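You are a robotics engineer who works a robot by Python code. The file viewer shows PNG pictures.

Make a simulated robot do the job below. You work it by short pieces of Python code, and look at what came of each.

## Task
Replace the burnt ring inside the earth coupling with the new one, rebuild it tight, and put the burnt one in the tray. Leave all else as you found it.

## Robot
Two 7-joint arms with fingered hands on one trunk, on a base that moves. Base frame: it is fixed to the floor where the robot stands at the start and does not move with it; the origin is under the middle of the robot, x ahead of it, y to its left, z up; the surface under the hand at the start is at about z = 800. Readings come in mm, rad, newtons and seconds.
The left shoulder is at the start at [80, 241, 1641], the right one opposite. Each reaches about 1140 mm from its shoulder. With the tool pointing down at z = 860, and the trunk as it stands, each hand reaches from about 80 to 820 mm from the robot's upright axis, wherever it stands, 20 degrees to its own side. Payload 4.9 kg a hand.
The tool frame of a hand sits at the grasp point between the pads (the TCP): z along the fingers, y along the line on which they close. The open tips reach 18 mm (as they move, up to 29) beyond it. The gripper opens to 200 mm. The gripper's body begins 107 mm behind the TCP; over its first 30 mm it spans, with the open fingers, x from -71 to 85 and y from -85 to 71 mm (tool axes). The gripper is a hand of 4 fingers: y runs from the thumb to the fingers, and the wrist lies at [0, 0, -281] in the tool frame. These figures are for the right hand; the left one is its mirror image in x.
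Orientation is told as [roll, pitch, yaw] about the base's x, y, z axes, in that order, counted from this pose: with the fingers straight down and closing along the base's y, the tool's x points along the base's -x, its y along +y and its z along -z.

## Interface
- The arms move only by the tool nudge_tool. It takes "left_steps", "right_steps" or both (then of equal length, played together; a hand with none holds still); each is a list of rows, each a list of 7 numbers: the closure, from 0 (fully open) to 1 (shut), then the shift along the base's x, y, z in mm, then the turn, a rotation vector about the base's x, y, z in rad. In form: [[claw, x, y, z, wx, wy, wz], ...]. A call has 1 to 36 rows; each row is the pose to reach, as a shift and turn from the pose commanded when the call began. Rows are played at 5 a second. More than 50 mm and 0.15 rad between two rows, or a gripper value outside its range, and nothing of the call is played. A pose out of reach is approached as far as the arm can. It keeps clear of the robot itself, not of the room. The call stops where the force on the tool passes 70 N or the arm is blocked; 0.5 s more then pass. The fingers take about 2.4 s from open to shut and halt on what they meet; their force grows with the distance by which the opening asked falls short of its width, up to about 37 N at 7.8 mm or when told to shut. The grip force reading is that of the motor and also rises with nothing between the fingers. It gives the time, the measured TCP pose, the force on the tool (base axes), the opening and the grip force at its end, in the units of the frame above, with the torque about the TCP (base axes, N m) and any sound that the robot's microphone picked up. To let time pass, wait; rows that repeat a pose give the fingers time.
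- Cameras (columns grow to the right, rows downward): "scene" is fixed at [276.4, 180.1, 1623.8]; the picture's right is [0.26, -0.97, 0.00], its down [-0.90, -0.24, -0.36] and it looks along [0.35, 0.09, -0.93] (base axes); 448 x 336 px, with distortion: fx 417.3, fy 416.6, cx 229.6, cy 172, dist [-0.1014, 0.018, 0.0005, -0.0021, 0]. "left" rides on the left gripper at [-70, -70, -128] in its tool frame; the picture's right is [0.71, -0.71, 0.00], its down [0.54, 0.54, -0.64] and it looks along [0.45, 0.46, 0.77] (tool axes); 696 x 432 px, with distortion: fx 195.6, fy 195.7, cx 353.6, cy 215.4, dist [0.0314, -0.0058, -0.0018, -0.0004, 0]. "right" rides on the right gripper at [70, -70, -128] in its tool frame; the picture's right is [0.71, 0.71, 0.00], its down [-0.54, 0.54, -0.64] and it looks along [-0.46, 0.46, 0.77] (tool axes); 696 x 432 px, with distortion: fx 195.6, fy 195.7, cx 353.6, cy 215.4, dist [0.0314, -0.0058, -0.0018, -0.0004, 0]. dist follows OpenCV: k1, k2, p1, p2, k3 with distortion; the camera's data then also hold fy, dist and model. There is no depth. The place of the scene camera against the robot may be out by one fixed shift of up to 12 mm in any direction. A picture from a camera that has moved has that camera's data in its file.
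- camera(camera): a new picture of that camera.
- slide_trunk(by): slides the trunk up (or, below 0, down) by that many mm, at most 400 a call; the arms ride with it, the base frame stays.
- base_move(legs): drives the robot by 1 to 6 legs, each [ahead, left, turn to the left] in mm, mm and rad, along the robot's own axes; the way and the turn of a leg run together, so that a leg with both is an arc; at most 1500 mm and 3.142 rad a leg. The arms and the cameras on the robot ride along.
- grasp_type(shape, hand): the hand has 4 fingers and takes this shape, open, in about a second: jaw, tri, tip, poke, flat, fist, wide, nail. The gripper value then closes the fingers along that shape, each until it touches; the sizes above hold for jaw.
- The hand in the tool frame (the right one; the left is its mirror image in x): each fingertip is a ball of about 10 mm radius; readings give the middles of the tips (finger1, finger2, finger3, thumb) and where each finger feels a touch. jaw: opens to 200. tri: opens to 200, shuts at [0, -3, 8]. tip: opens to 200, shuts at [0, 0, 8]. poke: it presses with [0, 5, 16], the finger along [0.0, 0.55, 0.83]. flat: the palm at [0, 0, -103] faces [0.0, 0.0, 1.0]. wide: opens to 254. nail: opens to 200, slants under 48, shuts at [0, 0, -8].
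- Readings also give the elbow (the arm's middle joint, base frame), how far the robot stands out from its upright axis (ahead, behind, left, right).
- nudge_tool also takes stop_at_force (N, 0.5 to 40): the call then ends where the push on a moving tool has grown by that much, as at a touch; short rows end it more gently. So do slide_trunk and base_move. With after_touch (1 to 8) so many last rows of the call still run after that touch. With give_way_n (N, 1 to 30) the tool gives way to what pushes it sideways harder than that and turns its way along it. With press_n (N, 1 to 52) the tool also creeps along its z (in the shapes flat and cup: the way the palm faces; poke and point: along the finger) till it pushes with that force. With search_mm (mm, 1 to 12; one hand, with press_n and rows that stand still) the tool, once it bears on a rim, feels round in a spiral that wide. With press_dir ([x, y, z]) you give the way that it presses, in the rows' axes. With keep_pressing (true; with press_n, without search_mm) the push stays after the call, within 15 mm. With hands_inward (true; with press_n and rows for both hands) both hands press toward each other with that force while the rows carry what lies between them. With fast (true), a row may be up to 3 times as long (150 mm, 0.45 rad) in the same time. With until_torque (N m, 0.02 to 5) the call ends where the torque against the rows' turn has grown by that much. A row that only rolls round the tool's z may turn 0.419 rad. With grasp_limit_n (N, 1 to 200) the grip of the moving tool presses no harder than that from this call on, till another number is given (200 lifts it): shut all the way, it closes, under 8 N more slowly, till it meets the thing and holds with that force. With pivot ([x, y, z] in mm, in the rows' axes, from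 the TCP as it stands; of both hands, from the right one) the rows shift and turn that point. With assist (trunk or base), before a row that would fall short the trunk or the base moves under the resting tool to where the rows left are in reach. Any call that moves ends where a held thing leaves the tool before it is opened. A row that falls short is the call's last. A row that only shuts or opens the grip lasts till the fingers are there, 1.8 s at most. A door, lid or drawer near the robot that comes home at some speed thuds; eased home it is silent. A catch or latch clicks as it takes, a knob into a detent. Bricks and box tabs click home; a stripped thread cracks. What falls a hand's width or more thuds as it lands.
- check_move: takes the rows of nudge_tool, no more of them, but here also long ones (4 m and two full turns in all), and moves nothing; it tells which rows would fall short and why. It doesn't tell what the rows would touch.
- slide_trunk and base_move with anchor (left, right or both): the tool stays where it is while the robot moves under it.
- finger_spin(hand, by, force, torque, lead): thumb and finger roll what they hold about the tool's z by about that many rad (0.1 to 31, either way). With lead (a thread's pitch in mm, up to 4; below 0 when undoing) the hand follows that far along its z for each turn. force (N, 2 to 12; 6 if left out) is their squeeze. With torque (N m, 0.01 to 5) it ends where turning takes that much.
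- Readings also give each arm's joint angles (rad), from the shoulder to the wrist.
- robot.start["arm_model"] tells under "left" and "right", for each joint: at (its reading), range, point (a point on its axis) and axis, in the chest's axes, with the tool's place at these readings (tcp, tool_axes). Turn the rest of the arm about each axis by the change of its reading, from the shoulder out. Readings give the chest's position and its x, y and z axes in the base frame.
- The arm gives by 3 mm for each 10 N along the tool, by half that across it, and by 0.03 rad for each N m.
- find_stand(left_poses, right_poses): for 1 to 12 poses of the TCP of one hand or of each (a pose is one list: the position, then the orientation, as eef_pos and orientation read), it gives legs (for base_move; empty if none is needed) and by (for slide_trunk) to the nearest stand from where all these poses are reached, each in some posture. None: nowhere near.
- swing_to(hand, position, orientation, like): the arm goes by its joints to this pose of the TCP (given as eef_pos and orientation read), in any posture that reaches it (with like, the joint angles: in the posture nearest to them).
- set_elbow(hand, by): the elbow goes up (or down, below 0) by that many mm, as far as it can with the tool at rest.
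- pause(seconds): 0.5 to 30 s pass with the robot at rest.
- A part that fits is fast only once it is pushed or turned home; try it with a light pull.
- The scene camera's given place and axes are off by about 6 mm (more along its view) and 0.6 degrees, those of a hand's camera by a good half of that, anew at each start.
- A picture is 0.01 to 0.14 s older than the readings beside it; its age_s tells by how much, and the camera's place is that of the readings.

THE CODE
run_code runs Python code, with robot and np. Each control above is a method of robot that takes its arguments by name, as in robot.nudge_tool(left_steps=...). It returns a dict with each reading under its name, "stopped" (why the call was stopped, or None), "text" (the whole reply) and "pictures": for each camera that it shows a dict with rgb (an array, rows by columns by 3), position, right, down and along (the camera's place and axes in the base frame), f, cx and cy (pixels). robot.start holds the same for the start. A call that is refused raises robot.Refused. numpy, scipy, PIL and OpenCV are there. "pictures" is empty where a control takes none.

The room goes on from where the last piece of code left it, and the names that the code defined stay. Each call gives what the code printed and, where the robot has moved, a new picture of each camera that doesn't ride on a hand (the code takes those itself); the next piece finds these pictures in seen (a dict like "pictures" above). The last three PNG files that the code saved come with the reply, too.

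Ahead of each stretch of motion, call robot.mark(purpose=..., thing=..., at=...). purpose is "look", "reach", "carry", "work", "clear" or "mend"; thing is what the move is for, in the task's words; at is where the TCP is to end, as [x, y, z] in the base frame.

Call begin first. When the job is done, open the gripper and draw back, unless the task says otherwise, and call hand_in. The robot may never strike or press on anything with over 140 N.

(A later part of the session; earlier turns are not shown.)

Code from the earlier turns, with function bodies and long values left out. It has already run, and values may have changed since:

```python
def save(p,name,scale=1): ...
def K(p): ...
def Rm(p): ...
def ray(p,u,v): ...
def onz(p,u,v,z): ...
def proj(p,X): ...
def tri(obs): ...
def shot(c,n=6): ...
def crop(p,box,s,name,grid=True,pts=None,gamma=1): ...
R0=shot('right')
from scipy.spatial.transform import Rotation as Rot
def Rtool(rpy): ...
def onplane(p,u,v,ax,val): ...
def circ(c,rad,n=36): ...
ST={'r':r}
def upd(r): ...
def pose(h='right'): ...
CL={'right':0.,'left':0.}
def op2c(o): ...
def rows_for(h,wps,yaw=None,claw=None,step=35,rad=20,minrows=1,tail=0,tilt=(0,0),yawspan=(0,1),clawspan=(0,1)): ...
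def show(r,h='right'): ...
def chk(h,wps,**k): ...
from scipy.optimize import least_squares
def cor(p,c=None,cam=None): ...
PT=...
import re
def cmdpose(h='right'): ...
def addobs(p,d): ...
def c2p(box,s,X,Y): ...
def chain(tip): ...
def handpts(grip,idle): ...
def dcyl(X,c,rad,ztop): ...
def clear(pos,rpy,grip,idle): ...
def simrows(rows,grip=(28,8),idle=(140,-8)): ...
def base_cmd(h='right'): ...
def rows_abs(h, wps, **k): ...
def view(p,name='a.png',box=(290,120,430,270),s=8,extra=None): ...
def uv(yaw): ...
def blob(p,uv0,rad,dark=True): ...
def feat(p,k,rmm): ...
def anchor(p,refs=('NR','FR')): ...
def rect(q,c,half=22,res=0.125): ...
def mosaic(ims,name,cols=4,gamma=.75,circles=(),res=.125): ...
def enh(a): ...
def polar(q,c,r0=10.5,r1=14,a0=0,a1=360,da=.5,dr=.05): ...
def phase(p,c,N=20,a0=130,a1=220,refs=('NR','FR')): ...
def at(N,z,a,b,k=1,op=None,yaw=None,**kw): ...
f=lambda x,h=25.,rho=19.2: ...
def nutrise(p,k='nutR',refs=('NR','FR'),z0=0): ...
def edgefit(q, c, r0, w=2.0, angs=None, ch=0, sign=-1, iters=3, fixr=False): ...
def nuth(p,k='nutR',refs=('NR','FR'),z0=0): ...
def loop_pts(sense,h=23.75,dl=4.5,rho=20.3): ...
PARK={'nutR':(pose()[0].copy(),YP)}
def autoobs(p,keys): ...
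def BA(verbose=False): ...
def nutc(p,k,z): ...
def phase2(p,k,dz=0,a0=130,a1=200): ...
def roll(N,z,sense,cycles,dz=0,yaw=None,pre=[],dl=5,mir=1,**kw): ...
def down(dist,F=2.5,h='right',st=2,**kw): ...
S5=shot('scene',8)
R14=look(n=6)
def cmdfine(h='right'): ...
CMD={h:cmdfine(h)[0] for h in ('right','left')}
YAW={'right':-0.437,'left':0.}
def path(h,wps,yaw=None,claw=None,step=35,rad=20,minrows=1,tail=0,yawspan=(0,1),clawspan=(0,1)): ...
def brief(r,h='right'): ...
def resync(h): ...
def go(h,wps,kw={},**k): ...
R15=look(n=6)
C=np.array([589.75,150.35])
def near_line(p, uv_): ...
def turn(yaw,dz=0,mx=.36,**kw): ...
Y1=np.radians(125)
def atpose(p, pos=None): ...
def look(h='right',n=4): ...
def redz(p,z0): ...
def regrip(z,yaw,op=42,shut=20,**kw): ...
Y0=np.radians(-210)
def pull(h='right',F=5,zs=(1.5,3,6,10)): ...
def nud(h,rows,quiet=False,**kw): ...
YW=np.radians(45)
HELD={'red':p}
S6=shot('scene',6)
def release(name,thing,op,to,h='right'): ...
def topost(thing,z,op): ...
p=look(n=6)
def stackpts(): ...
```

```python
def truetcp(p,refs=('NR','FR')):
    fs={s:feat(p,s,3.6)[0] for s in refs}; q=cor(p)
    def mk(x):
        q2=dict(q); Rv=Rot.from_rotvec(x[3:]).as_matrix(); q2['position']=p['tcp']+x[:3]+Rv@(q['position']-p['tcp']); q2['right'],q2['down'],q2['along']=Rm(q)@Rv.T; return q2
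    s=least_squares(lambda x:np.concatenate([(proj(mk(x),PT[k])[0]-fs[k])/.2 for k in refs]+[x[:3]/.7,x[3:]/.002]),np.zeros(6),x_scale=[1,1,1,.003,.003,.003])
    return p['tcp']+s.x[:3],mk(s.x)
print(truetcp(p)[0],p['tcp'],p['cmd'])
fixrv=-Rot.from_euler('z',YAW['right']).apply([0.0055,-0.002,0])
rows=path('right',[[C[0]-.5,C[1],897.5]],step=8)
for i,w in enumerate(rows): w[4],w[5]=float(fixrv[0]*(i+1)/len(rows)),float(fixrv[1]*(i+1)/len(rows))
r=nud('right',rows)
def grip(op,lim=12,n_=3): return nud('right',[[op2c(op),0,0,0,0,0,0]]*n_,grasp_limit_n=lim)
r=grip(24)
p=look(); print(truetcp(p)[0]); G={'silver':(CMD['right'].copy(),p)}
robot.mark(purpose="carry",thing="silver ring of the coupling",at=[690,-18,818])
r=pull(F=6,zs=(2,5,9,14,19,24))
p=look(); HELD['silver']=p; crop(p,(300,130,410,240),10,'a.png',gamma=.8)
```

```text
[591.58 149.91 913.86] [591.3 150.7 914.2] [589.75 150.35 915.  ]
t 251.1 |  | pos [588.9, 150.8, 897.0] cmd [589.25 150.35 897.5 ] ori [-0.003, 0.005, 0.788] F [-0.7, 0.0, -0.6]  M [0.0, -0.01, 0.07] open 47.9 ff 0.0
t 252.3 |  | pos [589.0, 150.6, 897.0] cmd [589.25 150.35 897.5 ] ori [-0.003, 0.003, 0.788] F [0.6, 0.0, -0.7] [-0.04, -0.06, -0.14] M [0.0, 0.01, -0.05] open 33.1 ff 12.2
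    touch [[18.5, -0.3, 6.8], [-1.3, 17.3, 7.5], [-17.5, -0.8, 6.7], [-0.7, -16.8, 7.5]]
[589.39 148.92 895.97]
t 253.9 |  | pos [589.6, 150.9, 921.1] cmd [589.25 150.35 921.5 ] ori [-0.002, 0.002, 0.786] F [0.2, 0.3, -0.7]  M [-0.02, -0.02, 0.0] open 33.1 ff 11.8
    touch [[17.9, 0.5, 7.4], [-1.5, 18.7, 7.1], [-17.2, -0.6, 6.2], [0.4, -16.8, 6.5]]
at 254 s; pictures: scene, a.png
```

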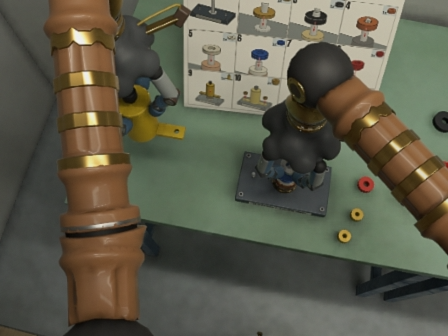

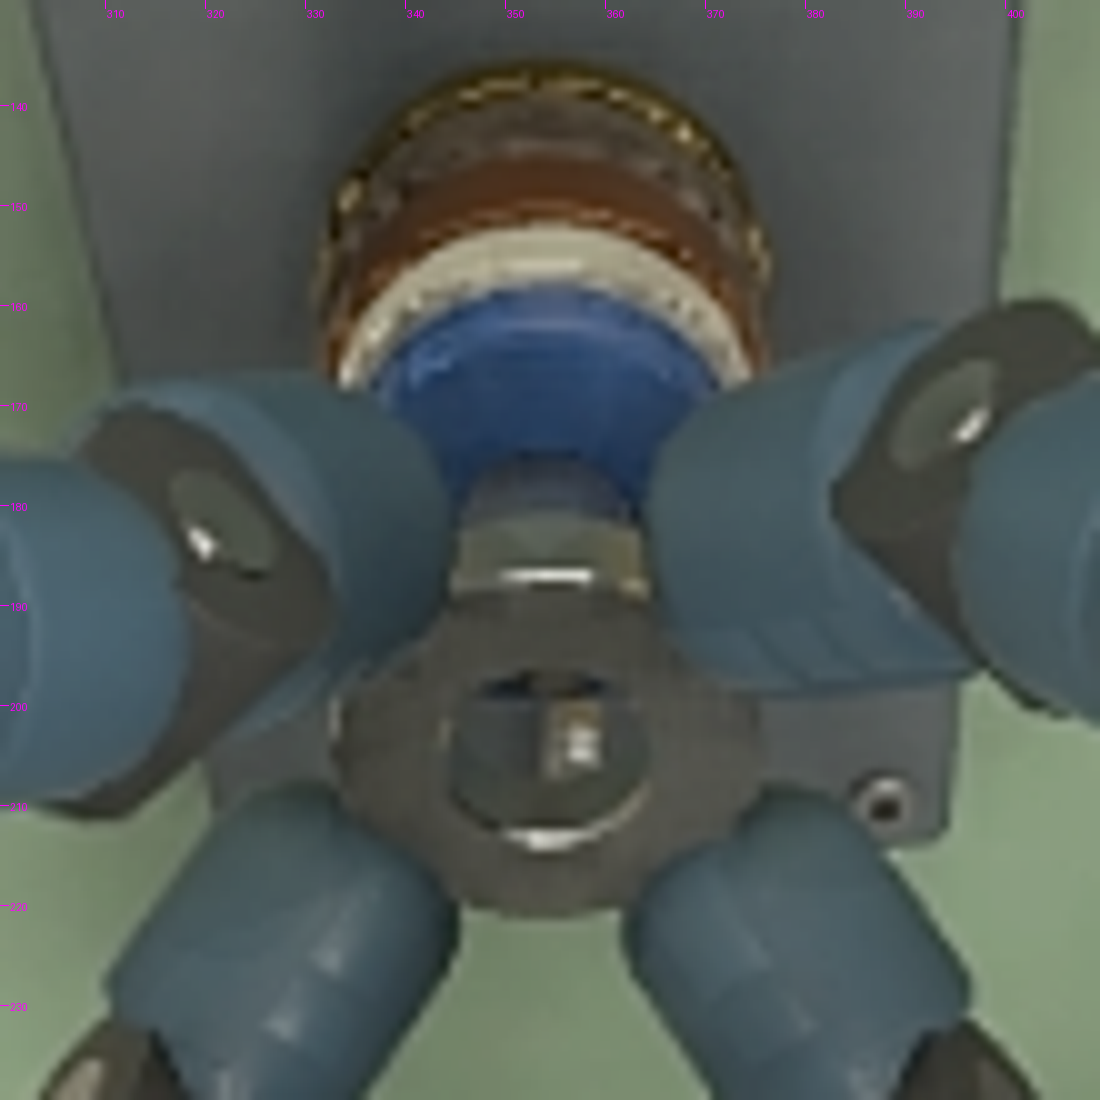

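```python
def park(xy,zpre=826):
    c=CMD['right']
    go('right',[[c[0],c[1],936],[xy[0],xy[1],905],[xy[0],xy[1],zpre]],step=36,rad=25)
    return down(14)
r=park((692,-18))
p=look(); crop(p,(300,130,410,240),8,'a.png',gamma=.8)
release('silver','silver ring of the coupling',48,[692,-18,870])
r=topost('blue ring of the coupling',887,52)
p=look(n=6); print(truetcp(p)[0]); crop(p,(300,130,410,240),8,'b.png',gamma=.8,pts=proj(anchor(p),circ([C[0],C[1],882],19.5,30)))
```

```text
t 256.4 |  | pos [694.0, -18.2, 826.1] cmd [692. -18. 826.] ori [-0.002, 0.006, 0.788] F [-0.5, 0.2, -0.2]  M [-0.03, -0.01, 0.02] open 33.3 ff 12.0
    touch [[17.2, 0.1, 6.4], [-0.2, 18.3, 6.0], [-17.1, -0.9, 6.5], [0.1, -17.2, 7.1]]
t 258.0 | stopped in row 6 (right hand): the force on the tool changed by as much as was asked; the  | pos [693.5, -17.1, 818.0] cmd [692.   -18.   819.27] ori [-0.002, 0.004, 0.788] F [0.1, 0.1, -0.3]  M [0.05, -0.01, 0.01] open 33.3 ff 11.9
    touch [[17.1, 0.1, 7.7], [-1.4, 17.5, 7.2], [-17.3, -1.7, 6.8], [0.3, -17.1, 7.3]]
t 261.5 |  | pos [590.0, 149.7, 887.0] cmd [589.75 150.35 887.  ] ori [-0.002, 0.006, 0.788] F [-0.3, -0.2, -0.1]  M [0.0, -0.02, -0.01] open 53.2 ff 0.0
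[590.45 149.98 885.58]
at 261 s; pictures: scene, a.png, b.png
```

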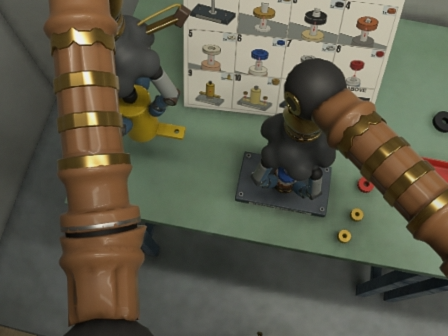

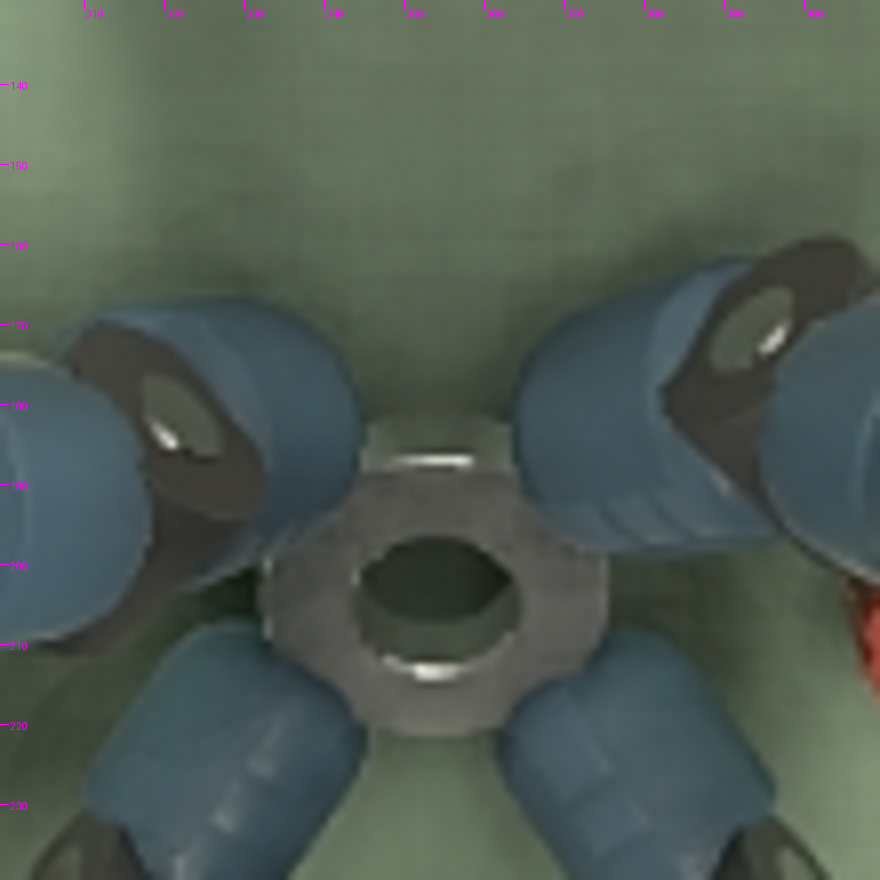

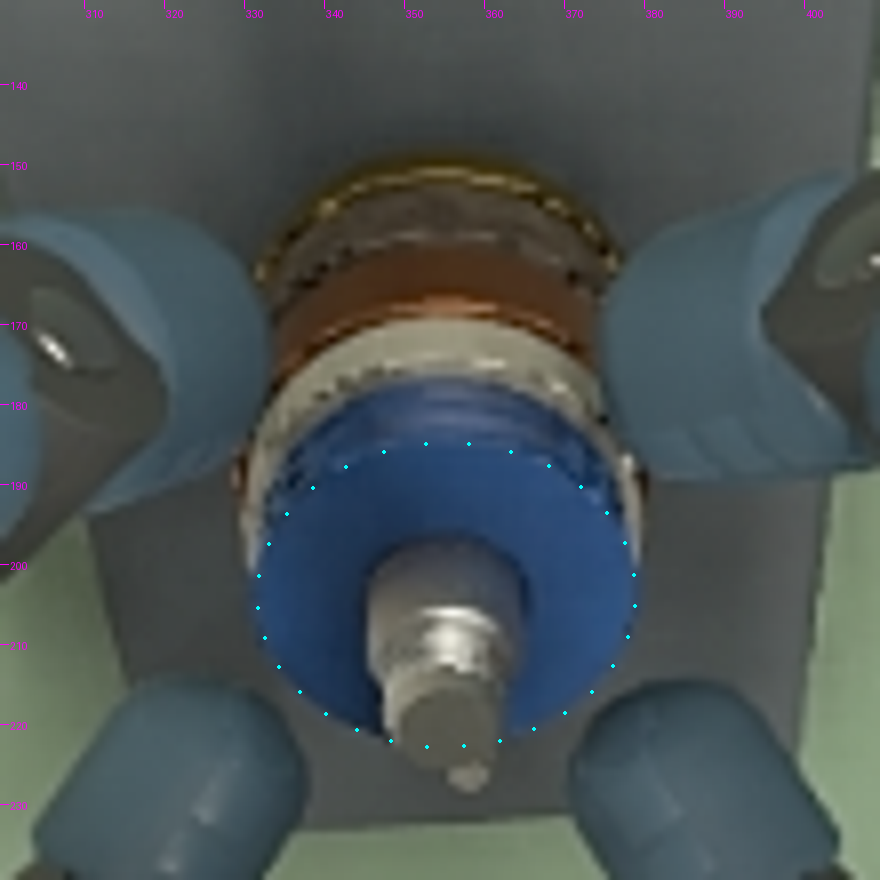

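```python
r=grip(27)
p=look(); print(truetcp(p)[0]); G['blue']=(CMD['right'].copy(),p)
robot.mark(purpose="carry",thing="blue ring of the coupling",at=[535,-80,818])
r=pull(F=8,zs=np.arange(3,37,4.7))
p=look(); HELD['blue']=p; crop(p,(300,130,410,240),10,'a.png',gamma=.8)
```

```text
t 262.8 |  | pos [589.8, 149.4, 886.7] cmd [589.75 150.35 887.  ] ori [-0.002, 0.004, 0.788] F [0.7, -0.4, -0.7] [0.09, 0.37, 0.16] M [-0.02, -0.03, 0.0] open 38.2 ff 11.9
    touch [[19.3, 0.3, 7.2], [0.2, 20.0, 6.7], [-19.4, -0.8, 6.8], [0.5, -18.6, 7.3]]
[590.07 149.44 885.25]
t 265.1 |  | pos [589.1, 151.4, 922.5] cmd [589.75 150.35 922.9 ] ori [-0.002, 0.004, 0.788] F [0.1, -0.6, -0.6]  M [0.01, -0.03, -0.02] open 39.2 ff 11.8
    touch [[18.6, -0.6, 7.3], [-0.3, 19.2, 6.5], [-19.0, -0.9, 7.1], [0.2, -18.8, 6.6]]
at 265 s; pictures: scene, a.png
```

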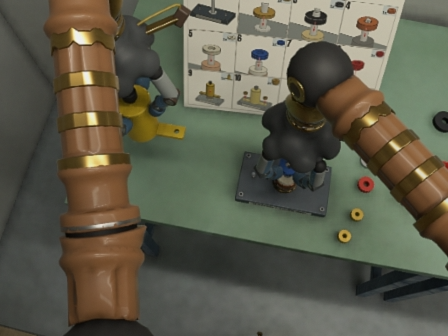

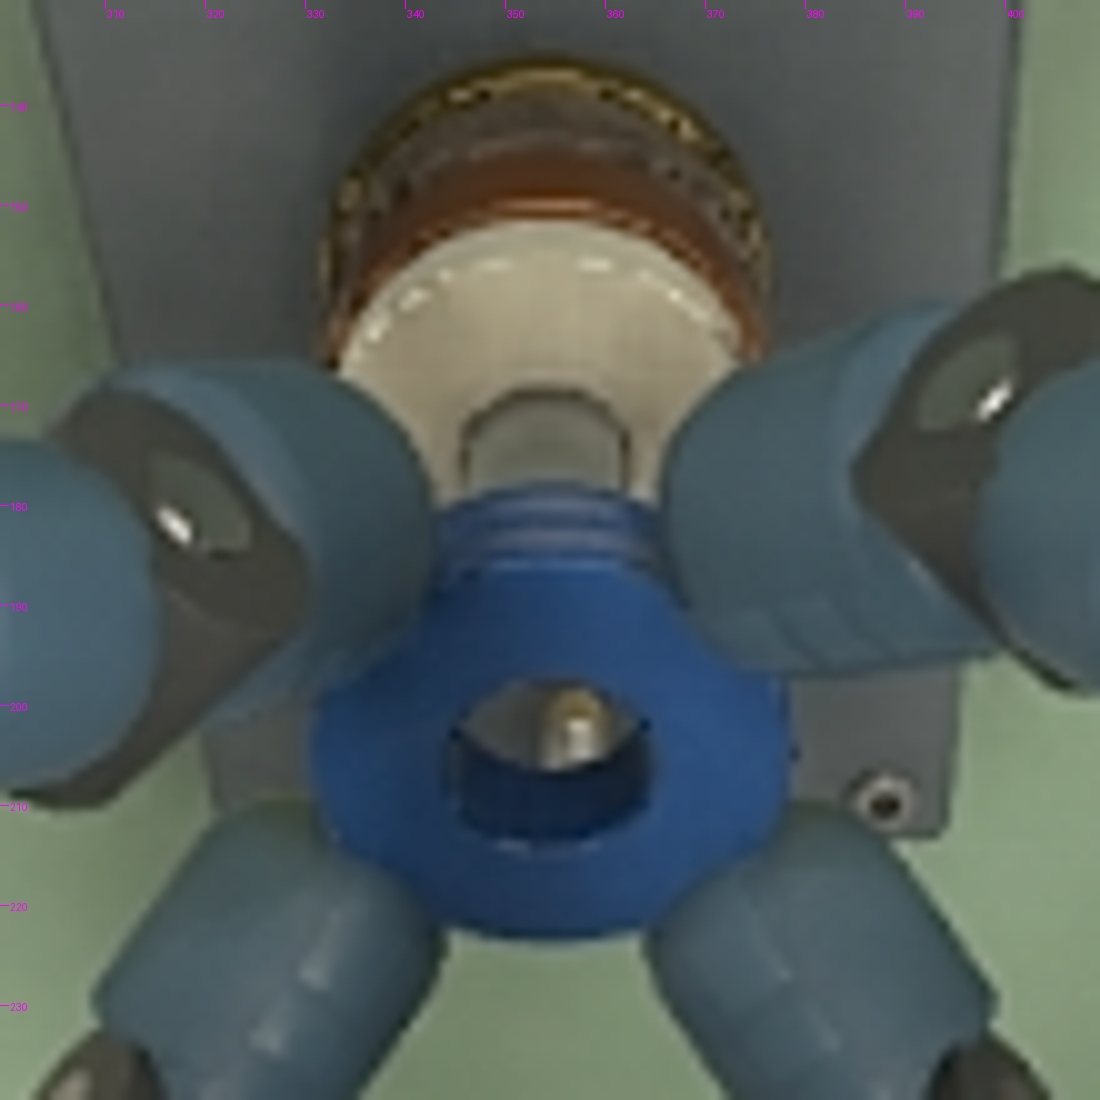

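```python
r=park((537,-78))
release('blue','blue ring of the coupling',51,[537,-78,870])
r=topost('white ring of the coupling',877.8,56)
p=look(n=6); print(truetcp(p)[0]); crop(p,(300,130,410,240),8,'b.png',gamma=.8,pts=proj(anchor(p),circ([C[0],C[1],869.5],21.7,30)))
r=grip(31)
p=look(); print(truetcp(p)[0]); G['white']=(CMD['right'].copy(),p)
robot.mark(purpose="carry",thing="white ring of the coupling",at=[537,-140,818])
r=pull(F=8,zs=np.arange(3,46,4.7))
p=look(); HELD['white']=p; crop(p,(300,130,410,240),8,'a.png',gamma=.8)
```

```text
t 267.8 |  | pos [535.8, -78.0, 825.9] cmd [537. -78. 826.] ori [0.0, 0.006, 0.789] F [0.3, -1.5, 0.1]  M [-0.01, 0.0, 0.03] open 38.8 ff 11.6
    touch [[18.4, 0.1, 6.8], [-1.0, 19.7, 6.4], [-18.5, -1.1, 7.3], [0.1, -19.1, 6.7]]
t 269.5 | stopped in row 6 (right hand): the force on the tool changed by as much as was asked; the  | pos [536.5, -77.5, 819.7] cmd [537.  -78.  817.1] ori [-0.001, 0.003, 0.788] F [0.7, 0.4, 0.3]  M [-0.02, 0.01, 0.01] open 38.8 ff 12.1
    touch [[19.5, -0.4, 7.0], [-1.3, 19.7, 7.1], [-19.5, -0.7, 6.2], [0.2, -19.3, 8.2]]
t 273.4 |  | pos [591.0, 150.5, 877.1] cmd [589.75 150.35 877.8 ] ori [-0.001, 0.005, 0.788] F [1.1, 0.8, 0.9]  M [-0.03, 0.0, 0.0] open 56.2 ff 0.0
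[591.37 150.12 876.18]
t 274.7 |  | pos [590.5, 150.2, 877.2] cmd [589.75 150.35 877.8 ] ori [-0.001, 0.003, 0.788] F [-1.7, 1.4, -0.4] [-0.66, -0.02, 0.13] M [0.0, 0.01, 0.04] open 40.9 ff 11.7
    touch [[20.8, 1.2, 7.4], [-0.8, 21.3, 8.2], [-20.3, 0.2, 9.0], [0.2, -21.9, 9.5]]
[591.57 151.02 877.47]
t 277.1 |  | pos [590.6, 150.6, 923.2] cmd [589.75 150.35 923.1 ] ori [-0.001, 0.002, 0.788] F [0.3, -0.7, 0.2]  M [-0.01, -0.01, -0.02] open 41.0 ff 11.8
    touch [[21.4, 0.8, 8.3], [-0.2, 21.0, 7.0], [-20.4, -0.2, 9.0], [-0.4, -21.3, 9.5]]
at 277 s; pictures: scene, b.png, a.png
```

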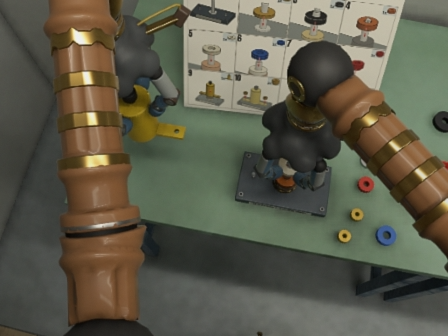

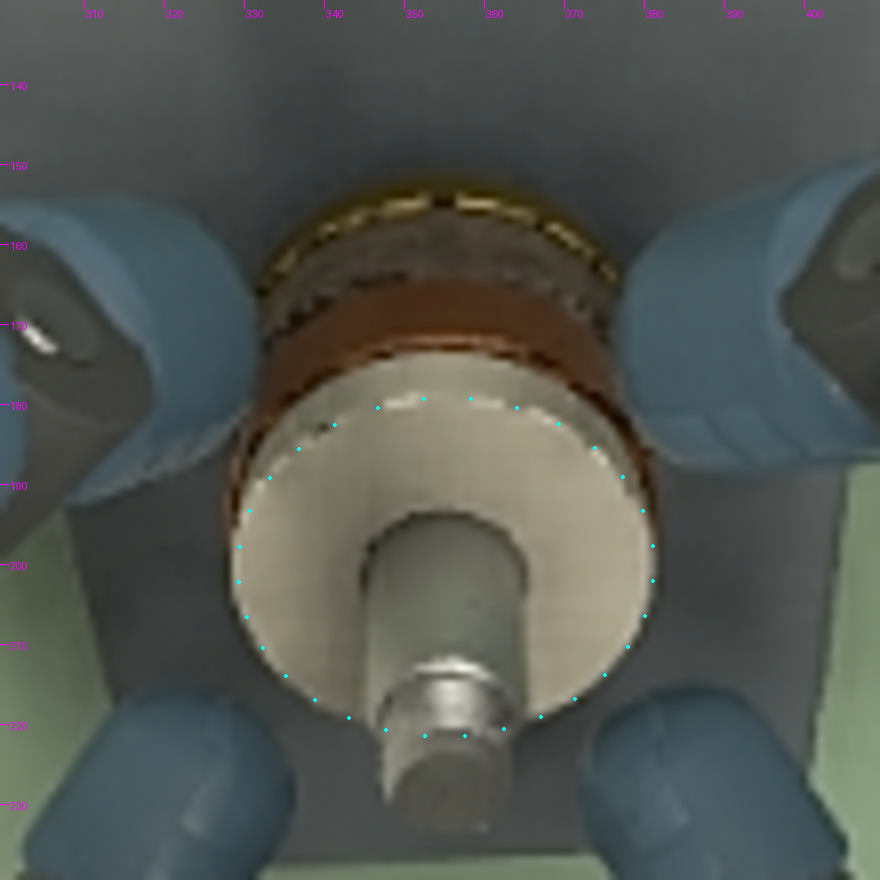

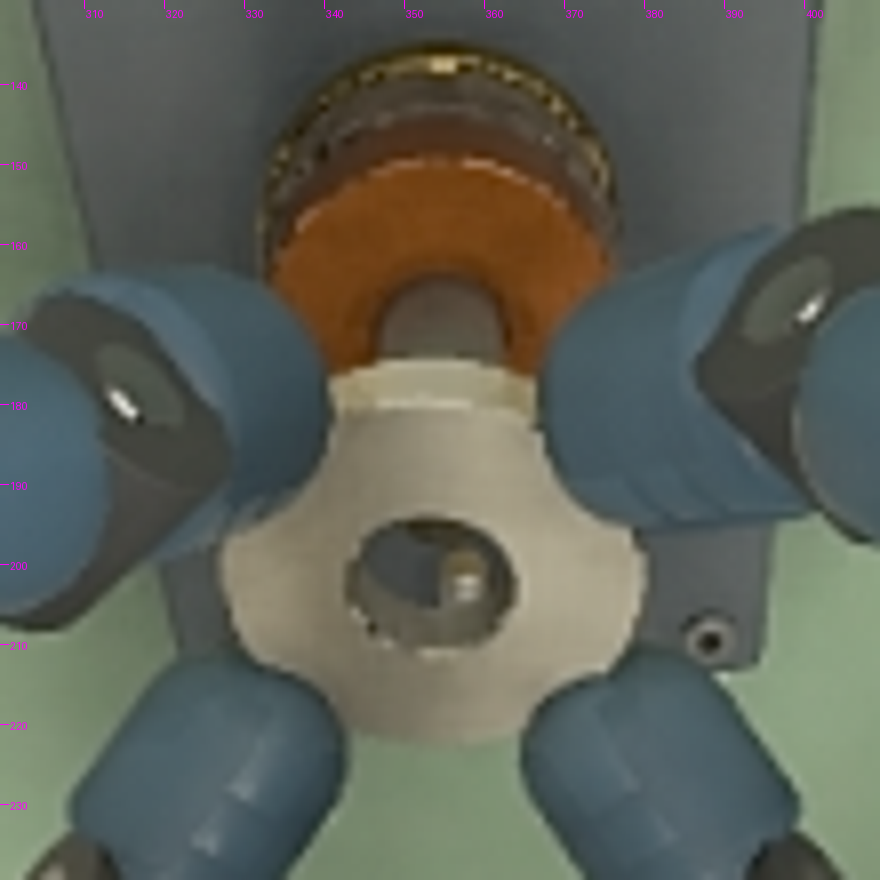

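```python
r=park((537,-140))
p=look(); crop(p,(300,130,410,240),6,'c.png',gamma=.8)
release('white','white ring of the coupling',55,[537,-140,870])
r=topost('orange ring of the coupling',864.5,59)
p=look(n=6); print(truetcp(p)[0]); crop(p,(300,130,410,250),8,'b.png',gamma=.8,pts=proj(anchor(p),circ([C[0],C[1],861],23.1,30)))
r=grip(34)
p=look(); print(truetcp(p)[0]); G['orange']=(CMD['right'].copy(),p)
robot.mark(purpose="carry",thing="orange ring of the coupling",at=[537,-205,818])
r=pull(F=8,zs=np.arange(3,60,4.7))
p=look(); HELD['orange']=p; crop(p,(300,120,410,240),8,'a.png',gamma=.8)
```

```text
t 280.3 |  | pos [537.8, -138.2, 828.0] cmd [ 537. -140.  826.] ori [-0.001, 0.005, 0.788] F [0.5, -0.1, -0.1]  M [0.01, 0.03, 0.02] open 40.8 ff 12.3
    touch [[21.4, 1.4, 8.3], [0.2, 20.8, 6.7], [-21.8, 0.1, 10.2], [0.1, -22.0, 10.3]]
t 282.1 | stopped in row 7 (right hand): the force on the tool changed by as much as was asked; the  | pos [538.9, -139.4, 818.0] cmd [ 537.  -140.   817.5] ori [-0.002, 0.004, 0.788] F [0.4, -0.3, 0.3]  M [-0.03, -0.04, -0.01] open 41.3 ff 11.8
    touch [[20.6, 1.1, 7.4], [-0.7, 20.8, 8.2], [-22.4, 0.1, 9.3], [0.2, -22.3, 10.3]]
t 286.6 |  | pos [590.4, 151.0, 864.6] cmd [589.75 150.35 864.5 ] ori [-0.003, 0.005, 0.789] F [0.6, -1.0, 0.3]  M [-0.02, 0.03, 0.0] open 58.9 ff 0.0
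[591.12 151.1  864.03]
t 287.8 |  | pos [589.7, 149.6, 863.8] cmd [589.75 150.35 864.5 ] ori [-0.001, 0.003, 0.787] F [-0.7, -0.9, 0.7] [-0.3, -0.44, 0.07] M [-0.03, -0.01, 0.02] open 46.5 ff 12.5
    touch [[22.8, 0.7, 7.3], [-0.3, 22.6, 6.8], [-23.4, -0.2, 5.6], [-0.1, -23.1, 7.3]]
[590.5  149.66 863.22]
t 290.8 |  | pos [588.9, 151.1, 924.6] cmd [589.75 150.35 923.9 ] ori [-0.001, 0.003, 0.787] F [-0.1, 0.3, -2.5]  M [0.01, 0.01, -0.01] open 46.2 ff 12.5
    touch [[23.5, 0.2, 6.8], [-0.6, 21.9, 6.6], [-23.4, -1.0, 5.5], [0.3, -23.3, 6.7]]
at 291 s; pictures: scene, c.png, b.png, a.png
```

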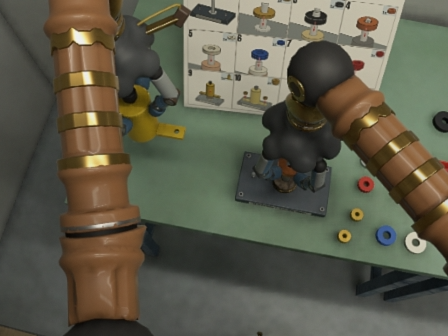

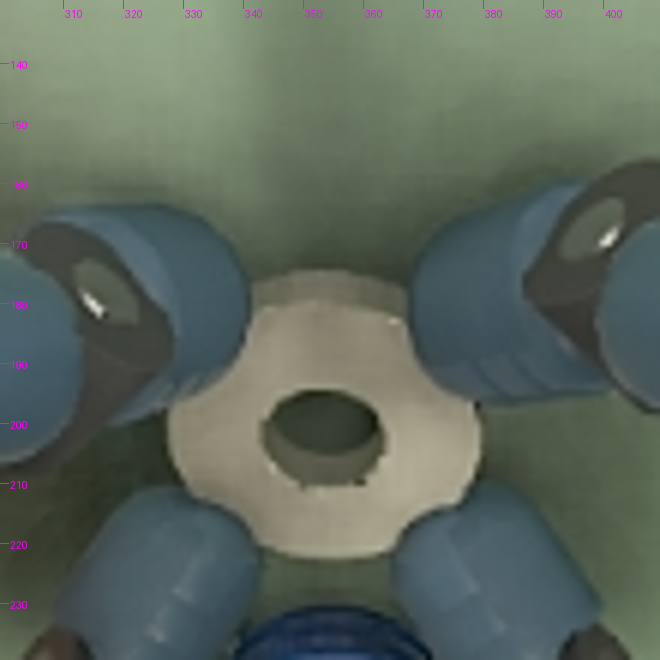

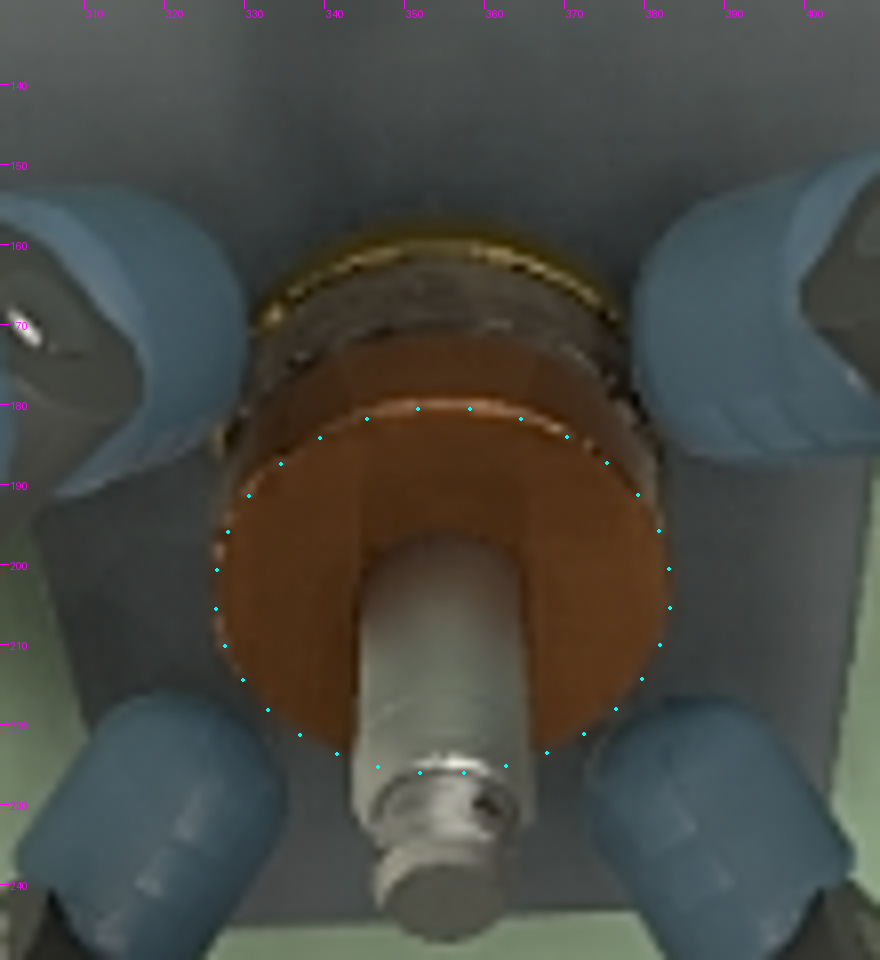

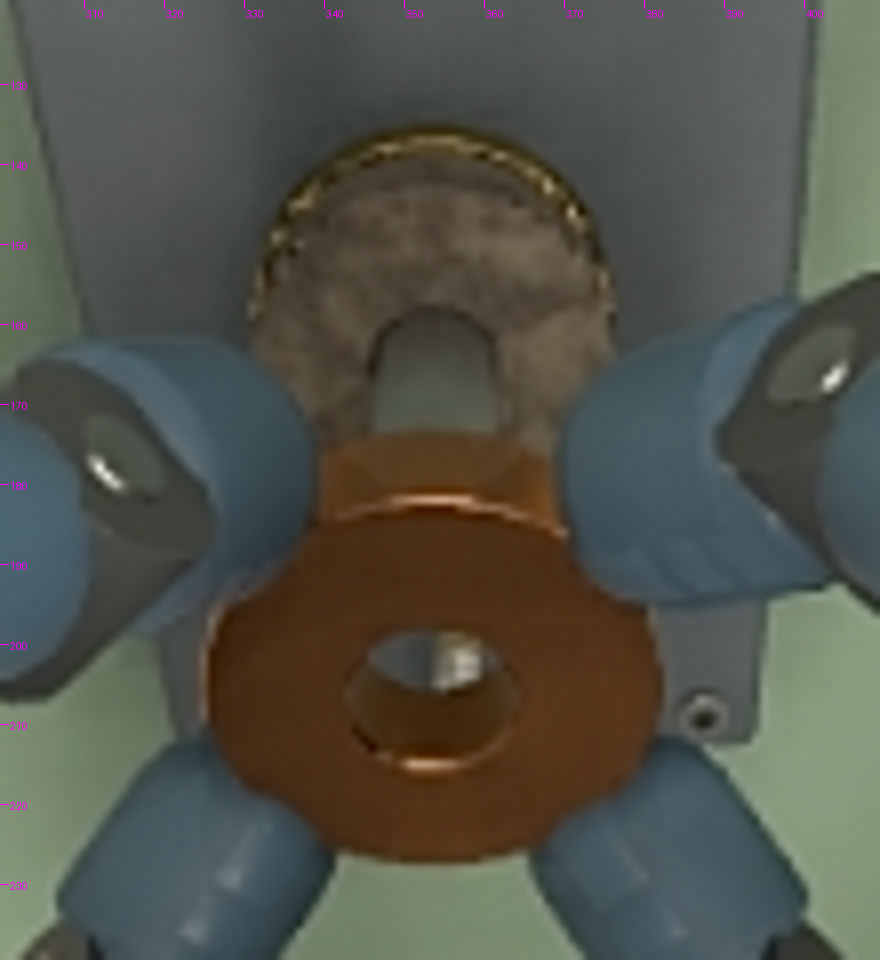

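```python
r=park((537,-205))
p=look(); save(p,'c.png',2); PK_OR=p
release('orange','orange ring of the coupling',58,[537,-205,870])
r=topost('burnt ring',850.5,62)
p=look(n=6); print(truetcp(p)[0]); crop(p,(300,130,410,260),8,'b.png',gamma=.8,pts=proj(anchor(p),circ([C[0],C[1],846.5],24.7,30)))
r=grip(37)
p=look(); print(truetcp(p)[0]); G['burnt']=(CMD['right'].copy(),p)
robot.mark(purpose="carry",thing="burnt ring",at=[662,-170,822])
r=pull(F=8,zs=np.arange(3,75,4.7))
p=look(); HELD['burnt']=p; crop(p,(300,120,410,240),8,'a.png',gamma=.8)
```

```text
t 295.2 |  | pos [537.6, -206.1, 825.7] cmd [ 537. -205.  826.] ori [-0.001, 0.003, 0.787] F [1.0, -0.3, -2.0]  M [0.0, 0.01, -0.01] open 46.1 ff 12.0
    touch [[22.9, 0.2, 6.1], [-1.4, 21.8, 6.8], [-23.1, -1.2, 6.0], [-0.3, -23.3, 6.9]]
t 296.9 | stopped in row 6 (right hand): the force on the tool changed by as much as was asked; the  | pos [537.4, -206.3, 817.8] cmd [ 537.   -205.    818.05] ori [-0.001, 0.003, 0.787] F [-0.7, -0.1, -1.5]  M [-0.01, -0.03, -0.05] open 45.3 ff 12.4
    touch [[23.2, 0.2, 7.1], [-1.4, 23.0, 8.6], [-22.9, -1.1, 6.8], [-0.3, -23.5, 6.9]]
t 302.0 |  | pos [588.6, 152.0, 851.2] cmd [589.75 150.35 850.5 ] ori [-0.001, 0.003, 0.787] F [-0.6, -0.2, -0.7]  M [-0.02, 0.01, 0.0] open 61.2 ff 0.0
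[589.81 152.58 850.87]
t 303.9 |  | pos [588.3, 151.8, 851.6] cmd [589.75 150.35 850.5 ] ori [-0.001, 0.003, 0.787] F [0.1, 0.1, 0.2] [-0.07, -0.11, -0.11] M [0.02, 0.02, -0.01] open 48.0 ff 11.8
    touch [[25.1, -0.5, 7.1], [-0.4, 24.5, 6.6], [-23.9, -1.4, 6.0], [-0.1, -25.1, 6.7]]
[589.56 152.4  851.16]
t 307.4 |  | pos [589.9, 150.9, 924.3] cmd [589.75 150.35 924.  ] ori [-0.001, 0.003, 0.787] F [0.4, -0.5, -0.7]  M [0.01, -0.01, -0.01] open 48.4 ff 12.0
    touch [[24.8, 0.0, 7.0], [-1.3, 24.2, 6.8], [-24.1, -0.4, 6.9], [-0.4, -24.5, 7.1]]
at 307 s; pictures: scene, c.png, b.png, a.png
```

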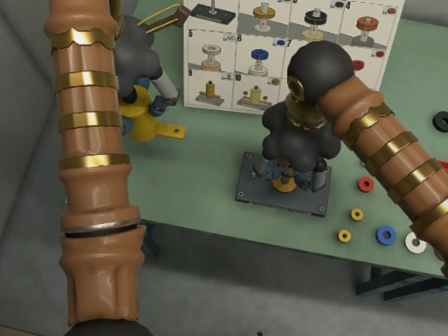

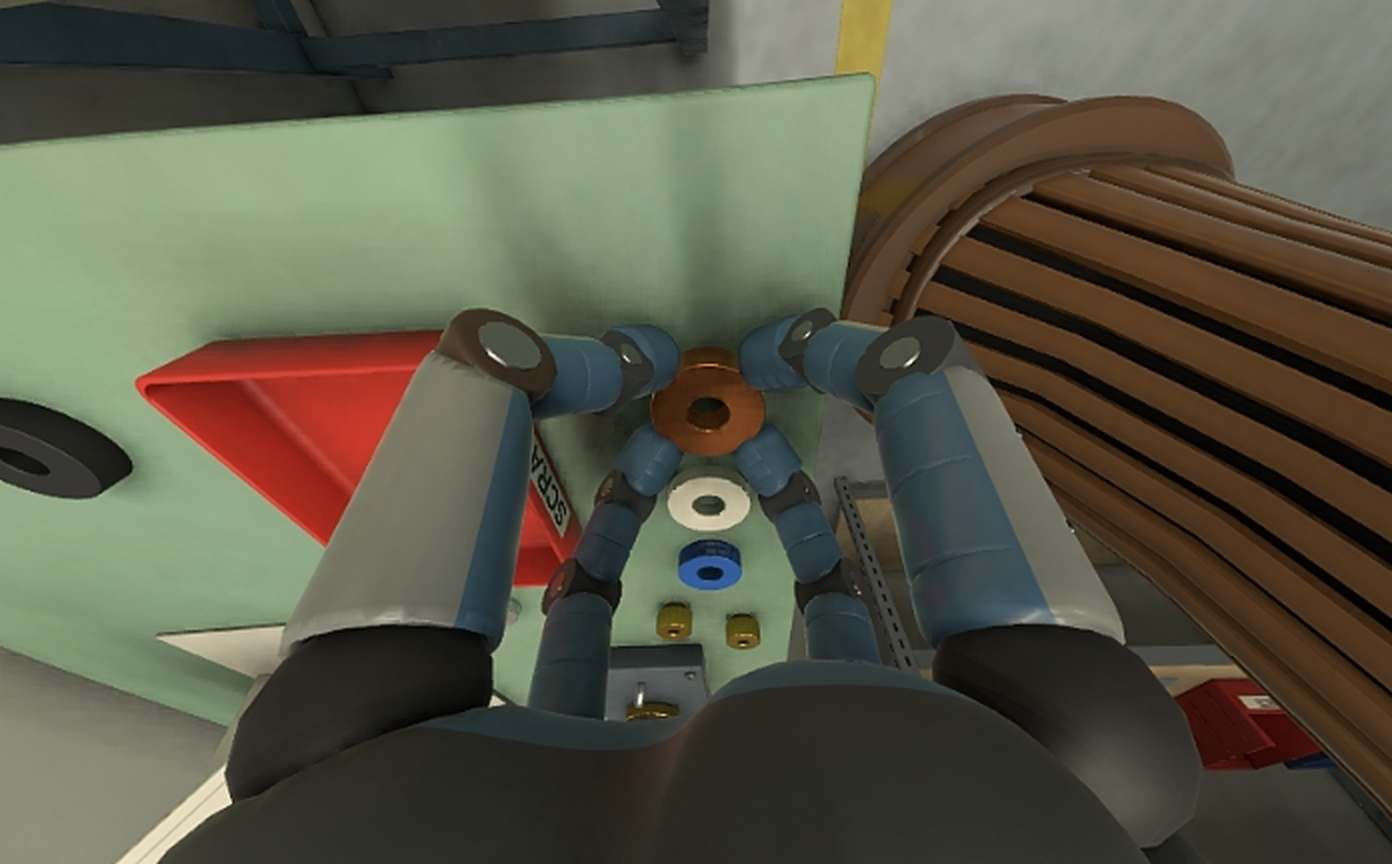

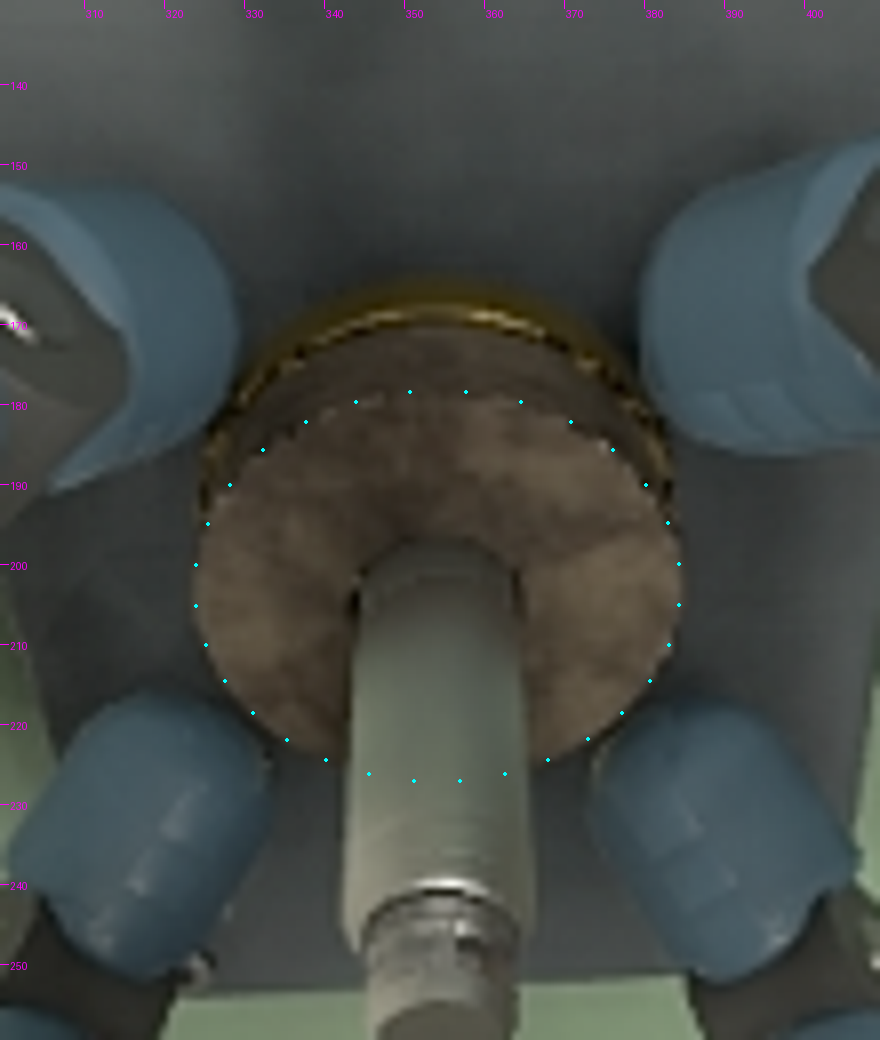

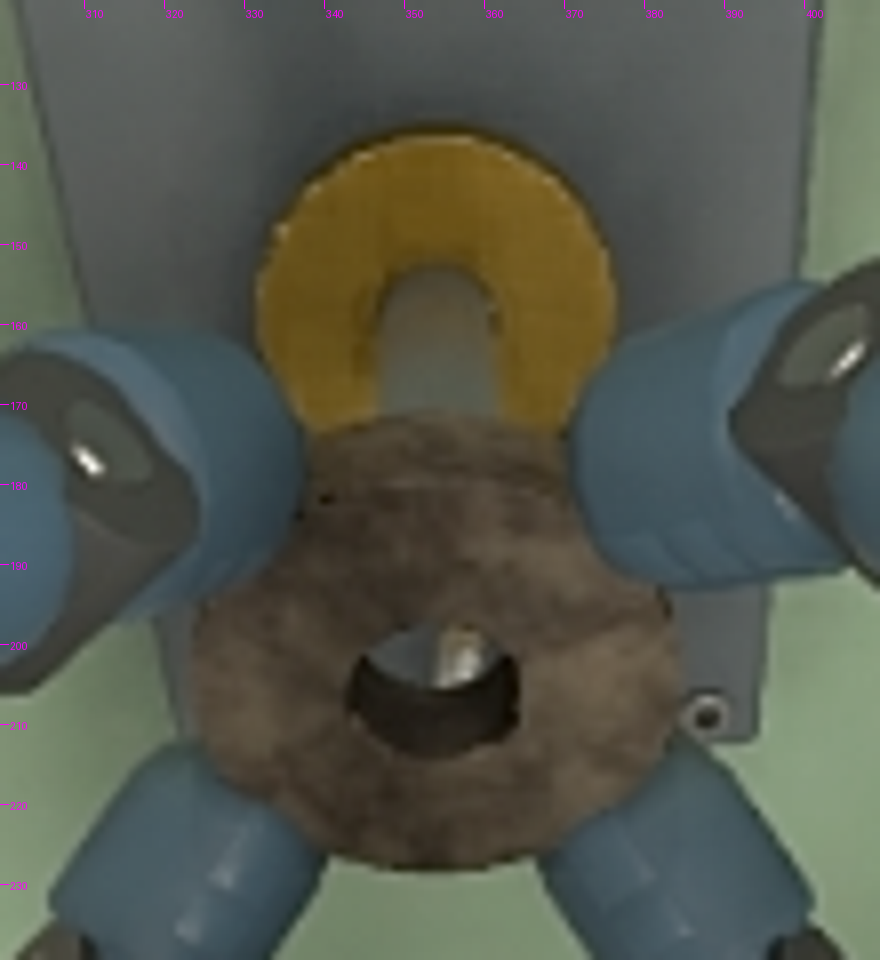

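```python
h2=lambda x,y:(x/2-.25,y/2-.25)
print(tri([(cor(R15),*h2(1190,431)),(cor(R0),309.5,126)]))
print(tri([(cor(R15),*h2(1032,373)),(cor(R0),193,31)])[0],'(wrong pair check)')
for q_ in [(1032,373),(1219,238),(1383,301),(1190,431)]: print(onz(cor(R15),*h2(*q_),828))
for q_ in [(193,31),(309.5,126),(273.5,177)]: print(onz(cor(R0),*q_,828))
print('new',tri([(cor(S5),445.3,121),(cor(PK_OR),*h2(20,460))]),onz(cor(S5),445.3,121,815),onz(cor(PK_OR),*h2(20,460),815),onz(cor(R14),*h2(481,538),815))
for z in (900,850,818):
    print(z,robot.check_move(right_steps=[[CL['right'],*(np.array([826,-177,z])-CMD['right']),0,0,0]])['text'].split('\n')[0])
print(robot.find_stand(right_poses=[[826,-177,818,0,0,.785],[590,150,945,0,0,.785]])['text'])
```

```text
(array([ 616.06, -109.26,  885.05]), [array([-29.3,   7.4]), array([-17.7,  11.5])])
[ 619.25 -236.99  735.4 ] (wrong pair check)
[620.01 -75.91 828.  ]
[716.42 -97.19 828.  ]
[ 726.12 -229.09  828.  ]
[ 619.82 -232.01  828.  ]
[ 623.42 -235.87  828.  ]
[612.55 -99.69 828.  ]
[714.47 -94.11 828.  ]
new (array([ 835.12, -179.48,  813.5 ]), [array([ 0.6, -0.4]), array([3.6, 0. ])]) [ 832.57 -177.42  815.  ] [ 834.78 -180.94  815.  ] [ 831.23 -176.49  815.  ]
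900 right hand would fall short: row 1 (row 1: the arm is stretched; short by 27.0 mm and 0.0 rad; the last pose is in reach with the trunk moved by -50.0 mm; with assist the robot looks for a place from which the rows are in reach)
850 right hand would fall short: row 1 (row 1: the arm is stretched; short by 81.0 mm and 0.0 rad; the last pose is in reach with the trunk moved by -100.0 mm; with assist the robot looks for a place from which the rows are in reach)
818 right hand would fall short: row 1 (row 1: the arm is stretched; short by 114.0 mm and 0.0 rad; the last pose is in reach with the trunk moved by -250.0 mm; with assist the robot looks for a place from which the rows are in reach)
legs: [[150.0, 0.0, 0.0]]
by: -200.0
at 307 s; pictures: scene
```

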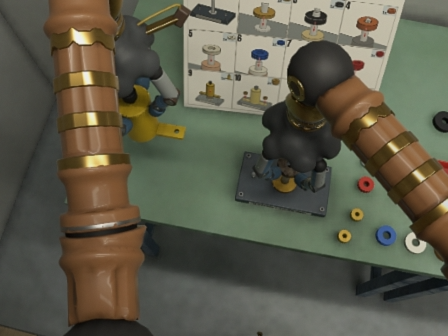

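```python
for z in (960,980,1000):
    print(z,robot.check_move(right_steps=[[CL['right'],*(np.array([835,-178,z])-CMD['right']),0,0,0]])['text'].split('\n')[0])
for dz in (40,80,120,170):
    print(dz,robot.check_move(left_steps=[[CL['left'],0,0,dz*f_,0,0,0] for f_ in (.25,.5,.75,1)])['text'].split('\n')[0])
print(robot.check_move(right_steps=[[CL['right'],*(np.array([669,-165,1035])-CMD['right']),0,0,0]])['text'].split('\n')[0])
print(ST['r']['left_joint angles'],ST['r']['right_joint angles'],ST['r']['trunk travel left (down, up)'])
```

```text
960 every row is in reach
980 every row is in reach
1000 every row is in reach
40 every row is in reach
80 every row is in reach
120 every row is in reach
170 every row is in reach
every row is in reach
[0.276, 0.195, 0.105, 1.754, -0.021, -1.948, 1.185] [-0.284, 0.49, -0.628, 1.129, 0.278, -1.536, -1.513] [-658.0, 182.0]
at 307 s; pictures: scene
```

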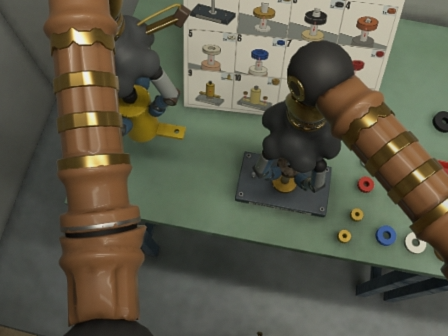

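```python
r=go('right',[[C[0],C[1],960],[669,-165,1002]],yaw=np.radians(48),step=38,rad=30)
r=upd(robot.slide_trunk(by=-150,anchor='left')); 
for h in ('right','left'): CMD[h]=cmdfine(h)[0]; brief(r,h)
print(r['left_joint angles'],r['trunk travel left (down, up)'])
p=look(n=6); TR0=p; save(p,'a.png',2)
```

```text
t 310.4 |  | pos [669.2, -164.8, 1003.2] cmd [ 669. -165. 1002.] ori [-0.002, 0.002, 0.834] F [-0.1, -0.1, 0.5]  M [0.01, 0.0, -0.01] open 48.4 ff 11.5
    touch [[24.4, 0.3, 6.7], [-1.1, 23.6, 7.3], [-24.2, -1.1, 7.4], [-0.3, -24.2, 6.7]]
t 311.5 |  | pos [668.5, -165.5, 981.2] cmd [ 669.26 -165.53  980.12] ori [-0.003, 0.002, 0.834] F [-0.8, 0.2, -0.2]  M [0.02, 0.03, 0.03] open 48.4 ff 11.7
    touch [[24.3, -0.2, 7.6], [-2.1, 25.0, 7.8], [-24.0, -0.2, 7.3], [0.3, -24.2, 7.5]]
     left hand out of reach, approached as far as the arm can : row 1
t 311.5 |  | pos [575.2, 431.1, 1039.9] cmd [ 574.91  430.22 1039.98] ori [0.0, 0.002, 0.001] F [-0.5, -0.1, -3.5]  M [0.03, 0.0, -0.01] open 60.0 ff 18.0
    touch [[-29.2, -0.7, 6.9], [1.0, 30.9, 7.3], [29.7, 0.3, 6.7], [-0.2, -29.7, 6.9]]
     left hand out of reach, approached as far as the arm can : row 1
[0.279, 0.209, 0.103, 1.791, -0.021, -1.998, 1.182] [-636.0, 204.0]
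at 312 s; pictures: scene, a.png
```

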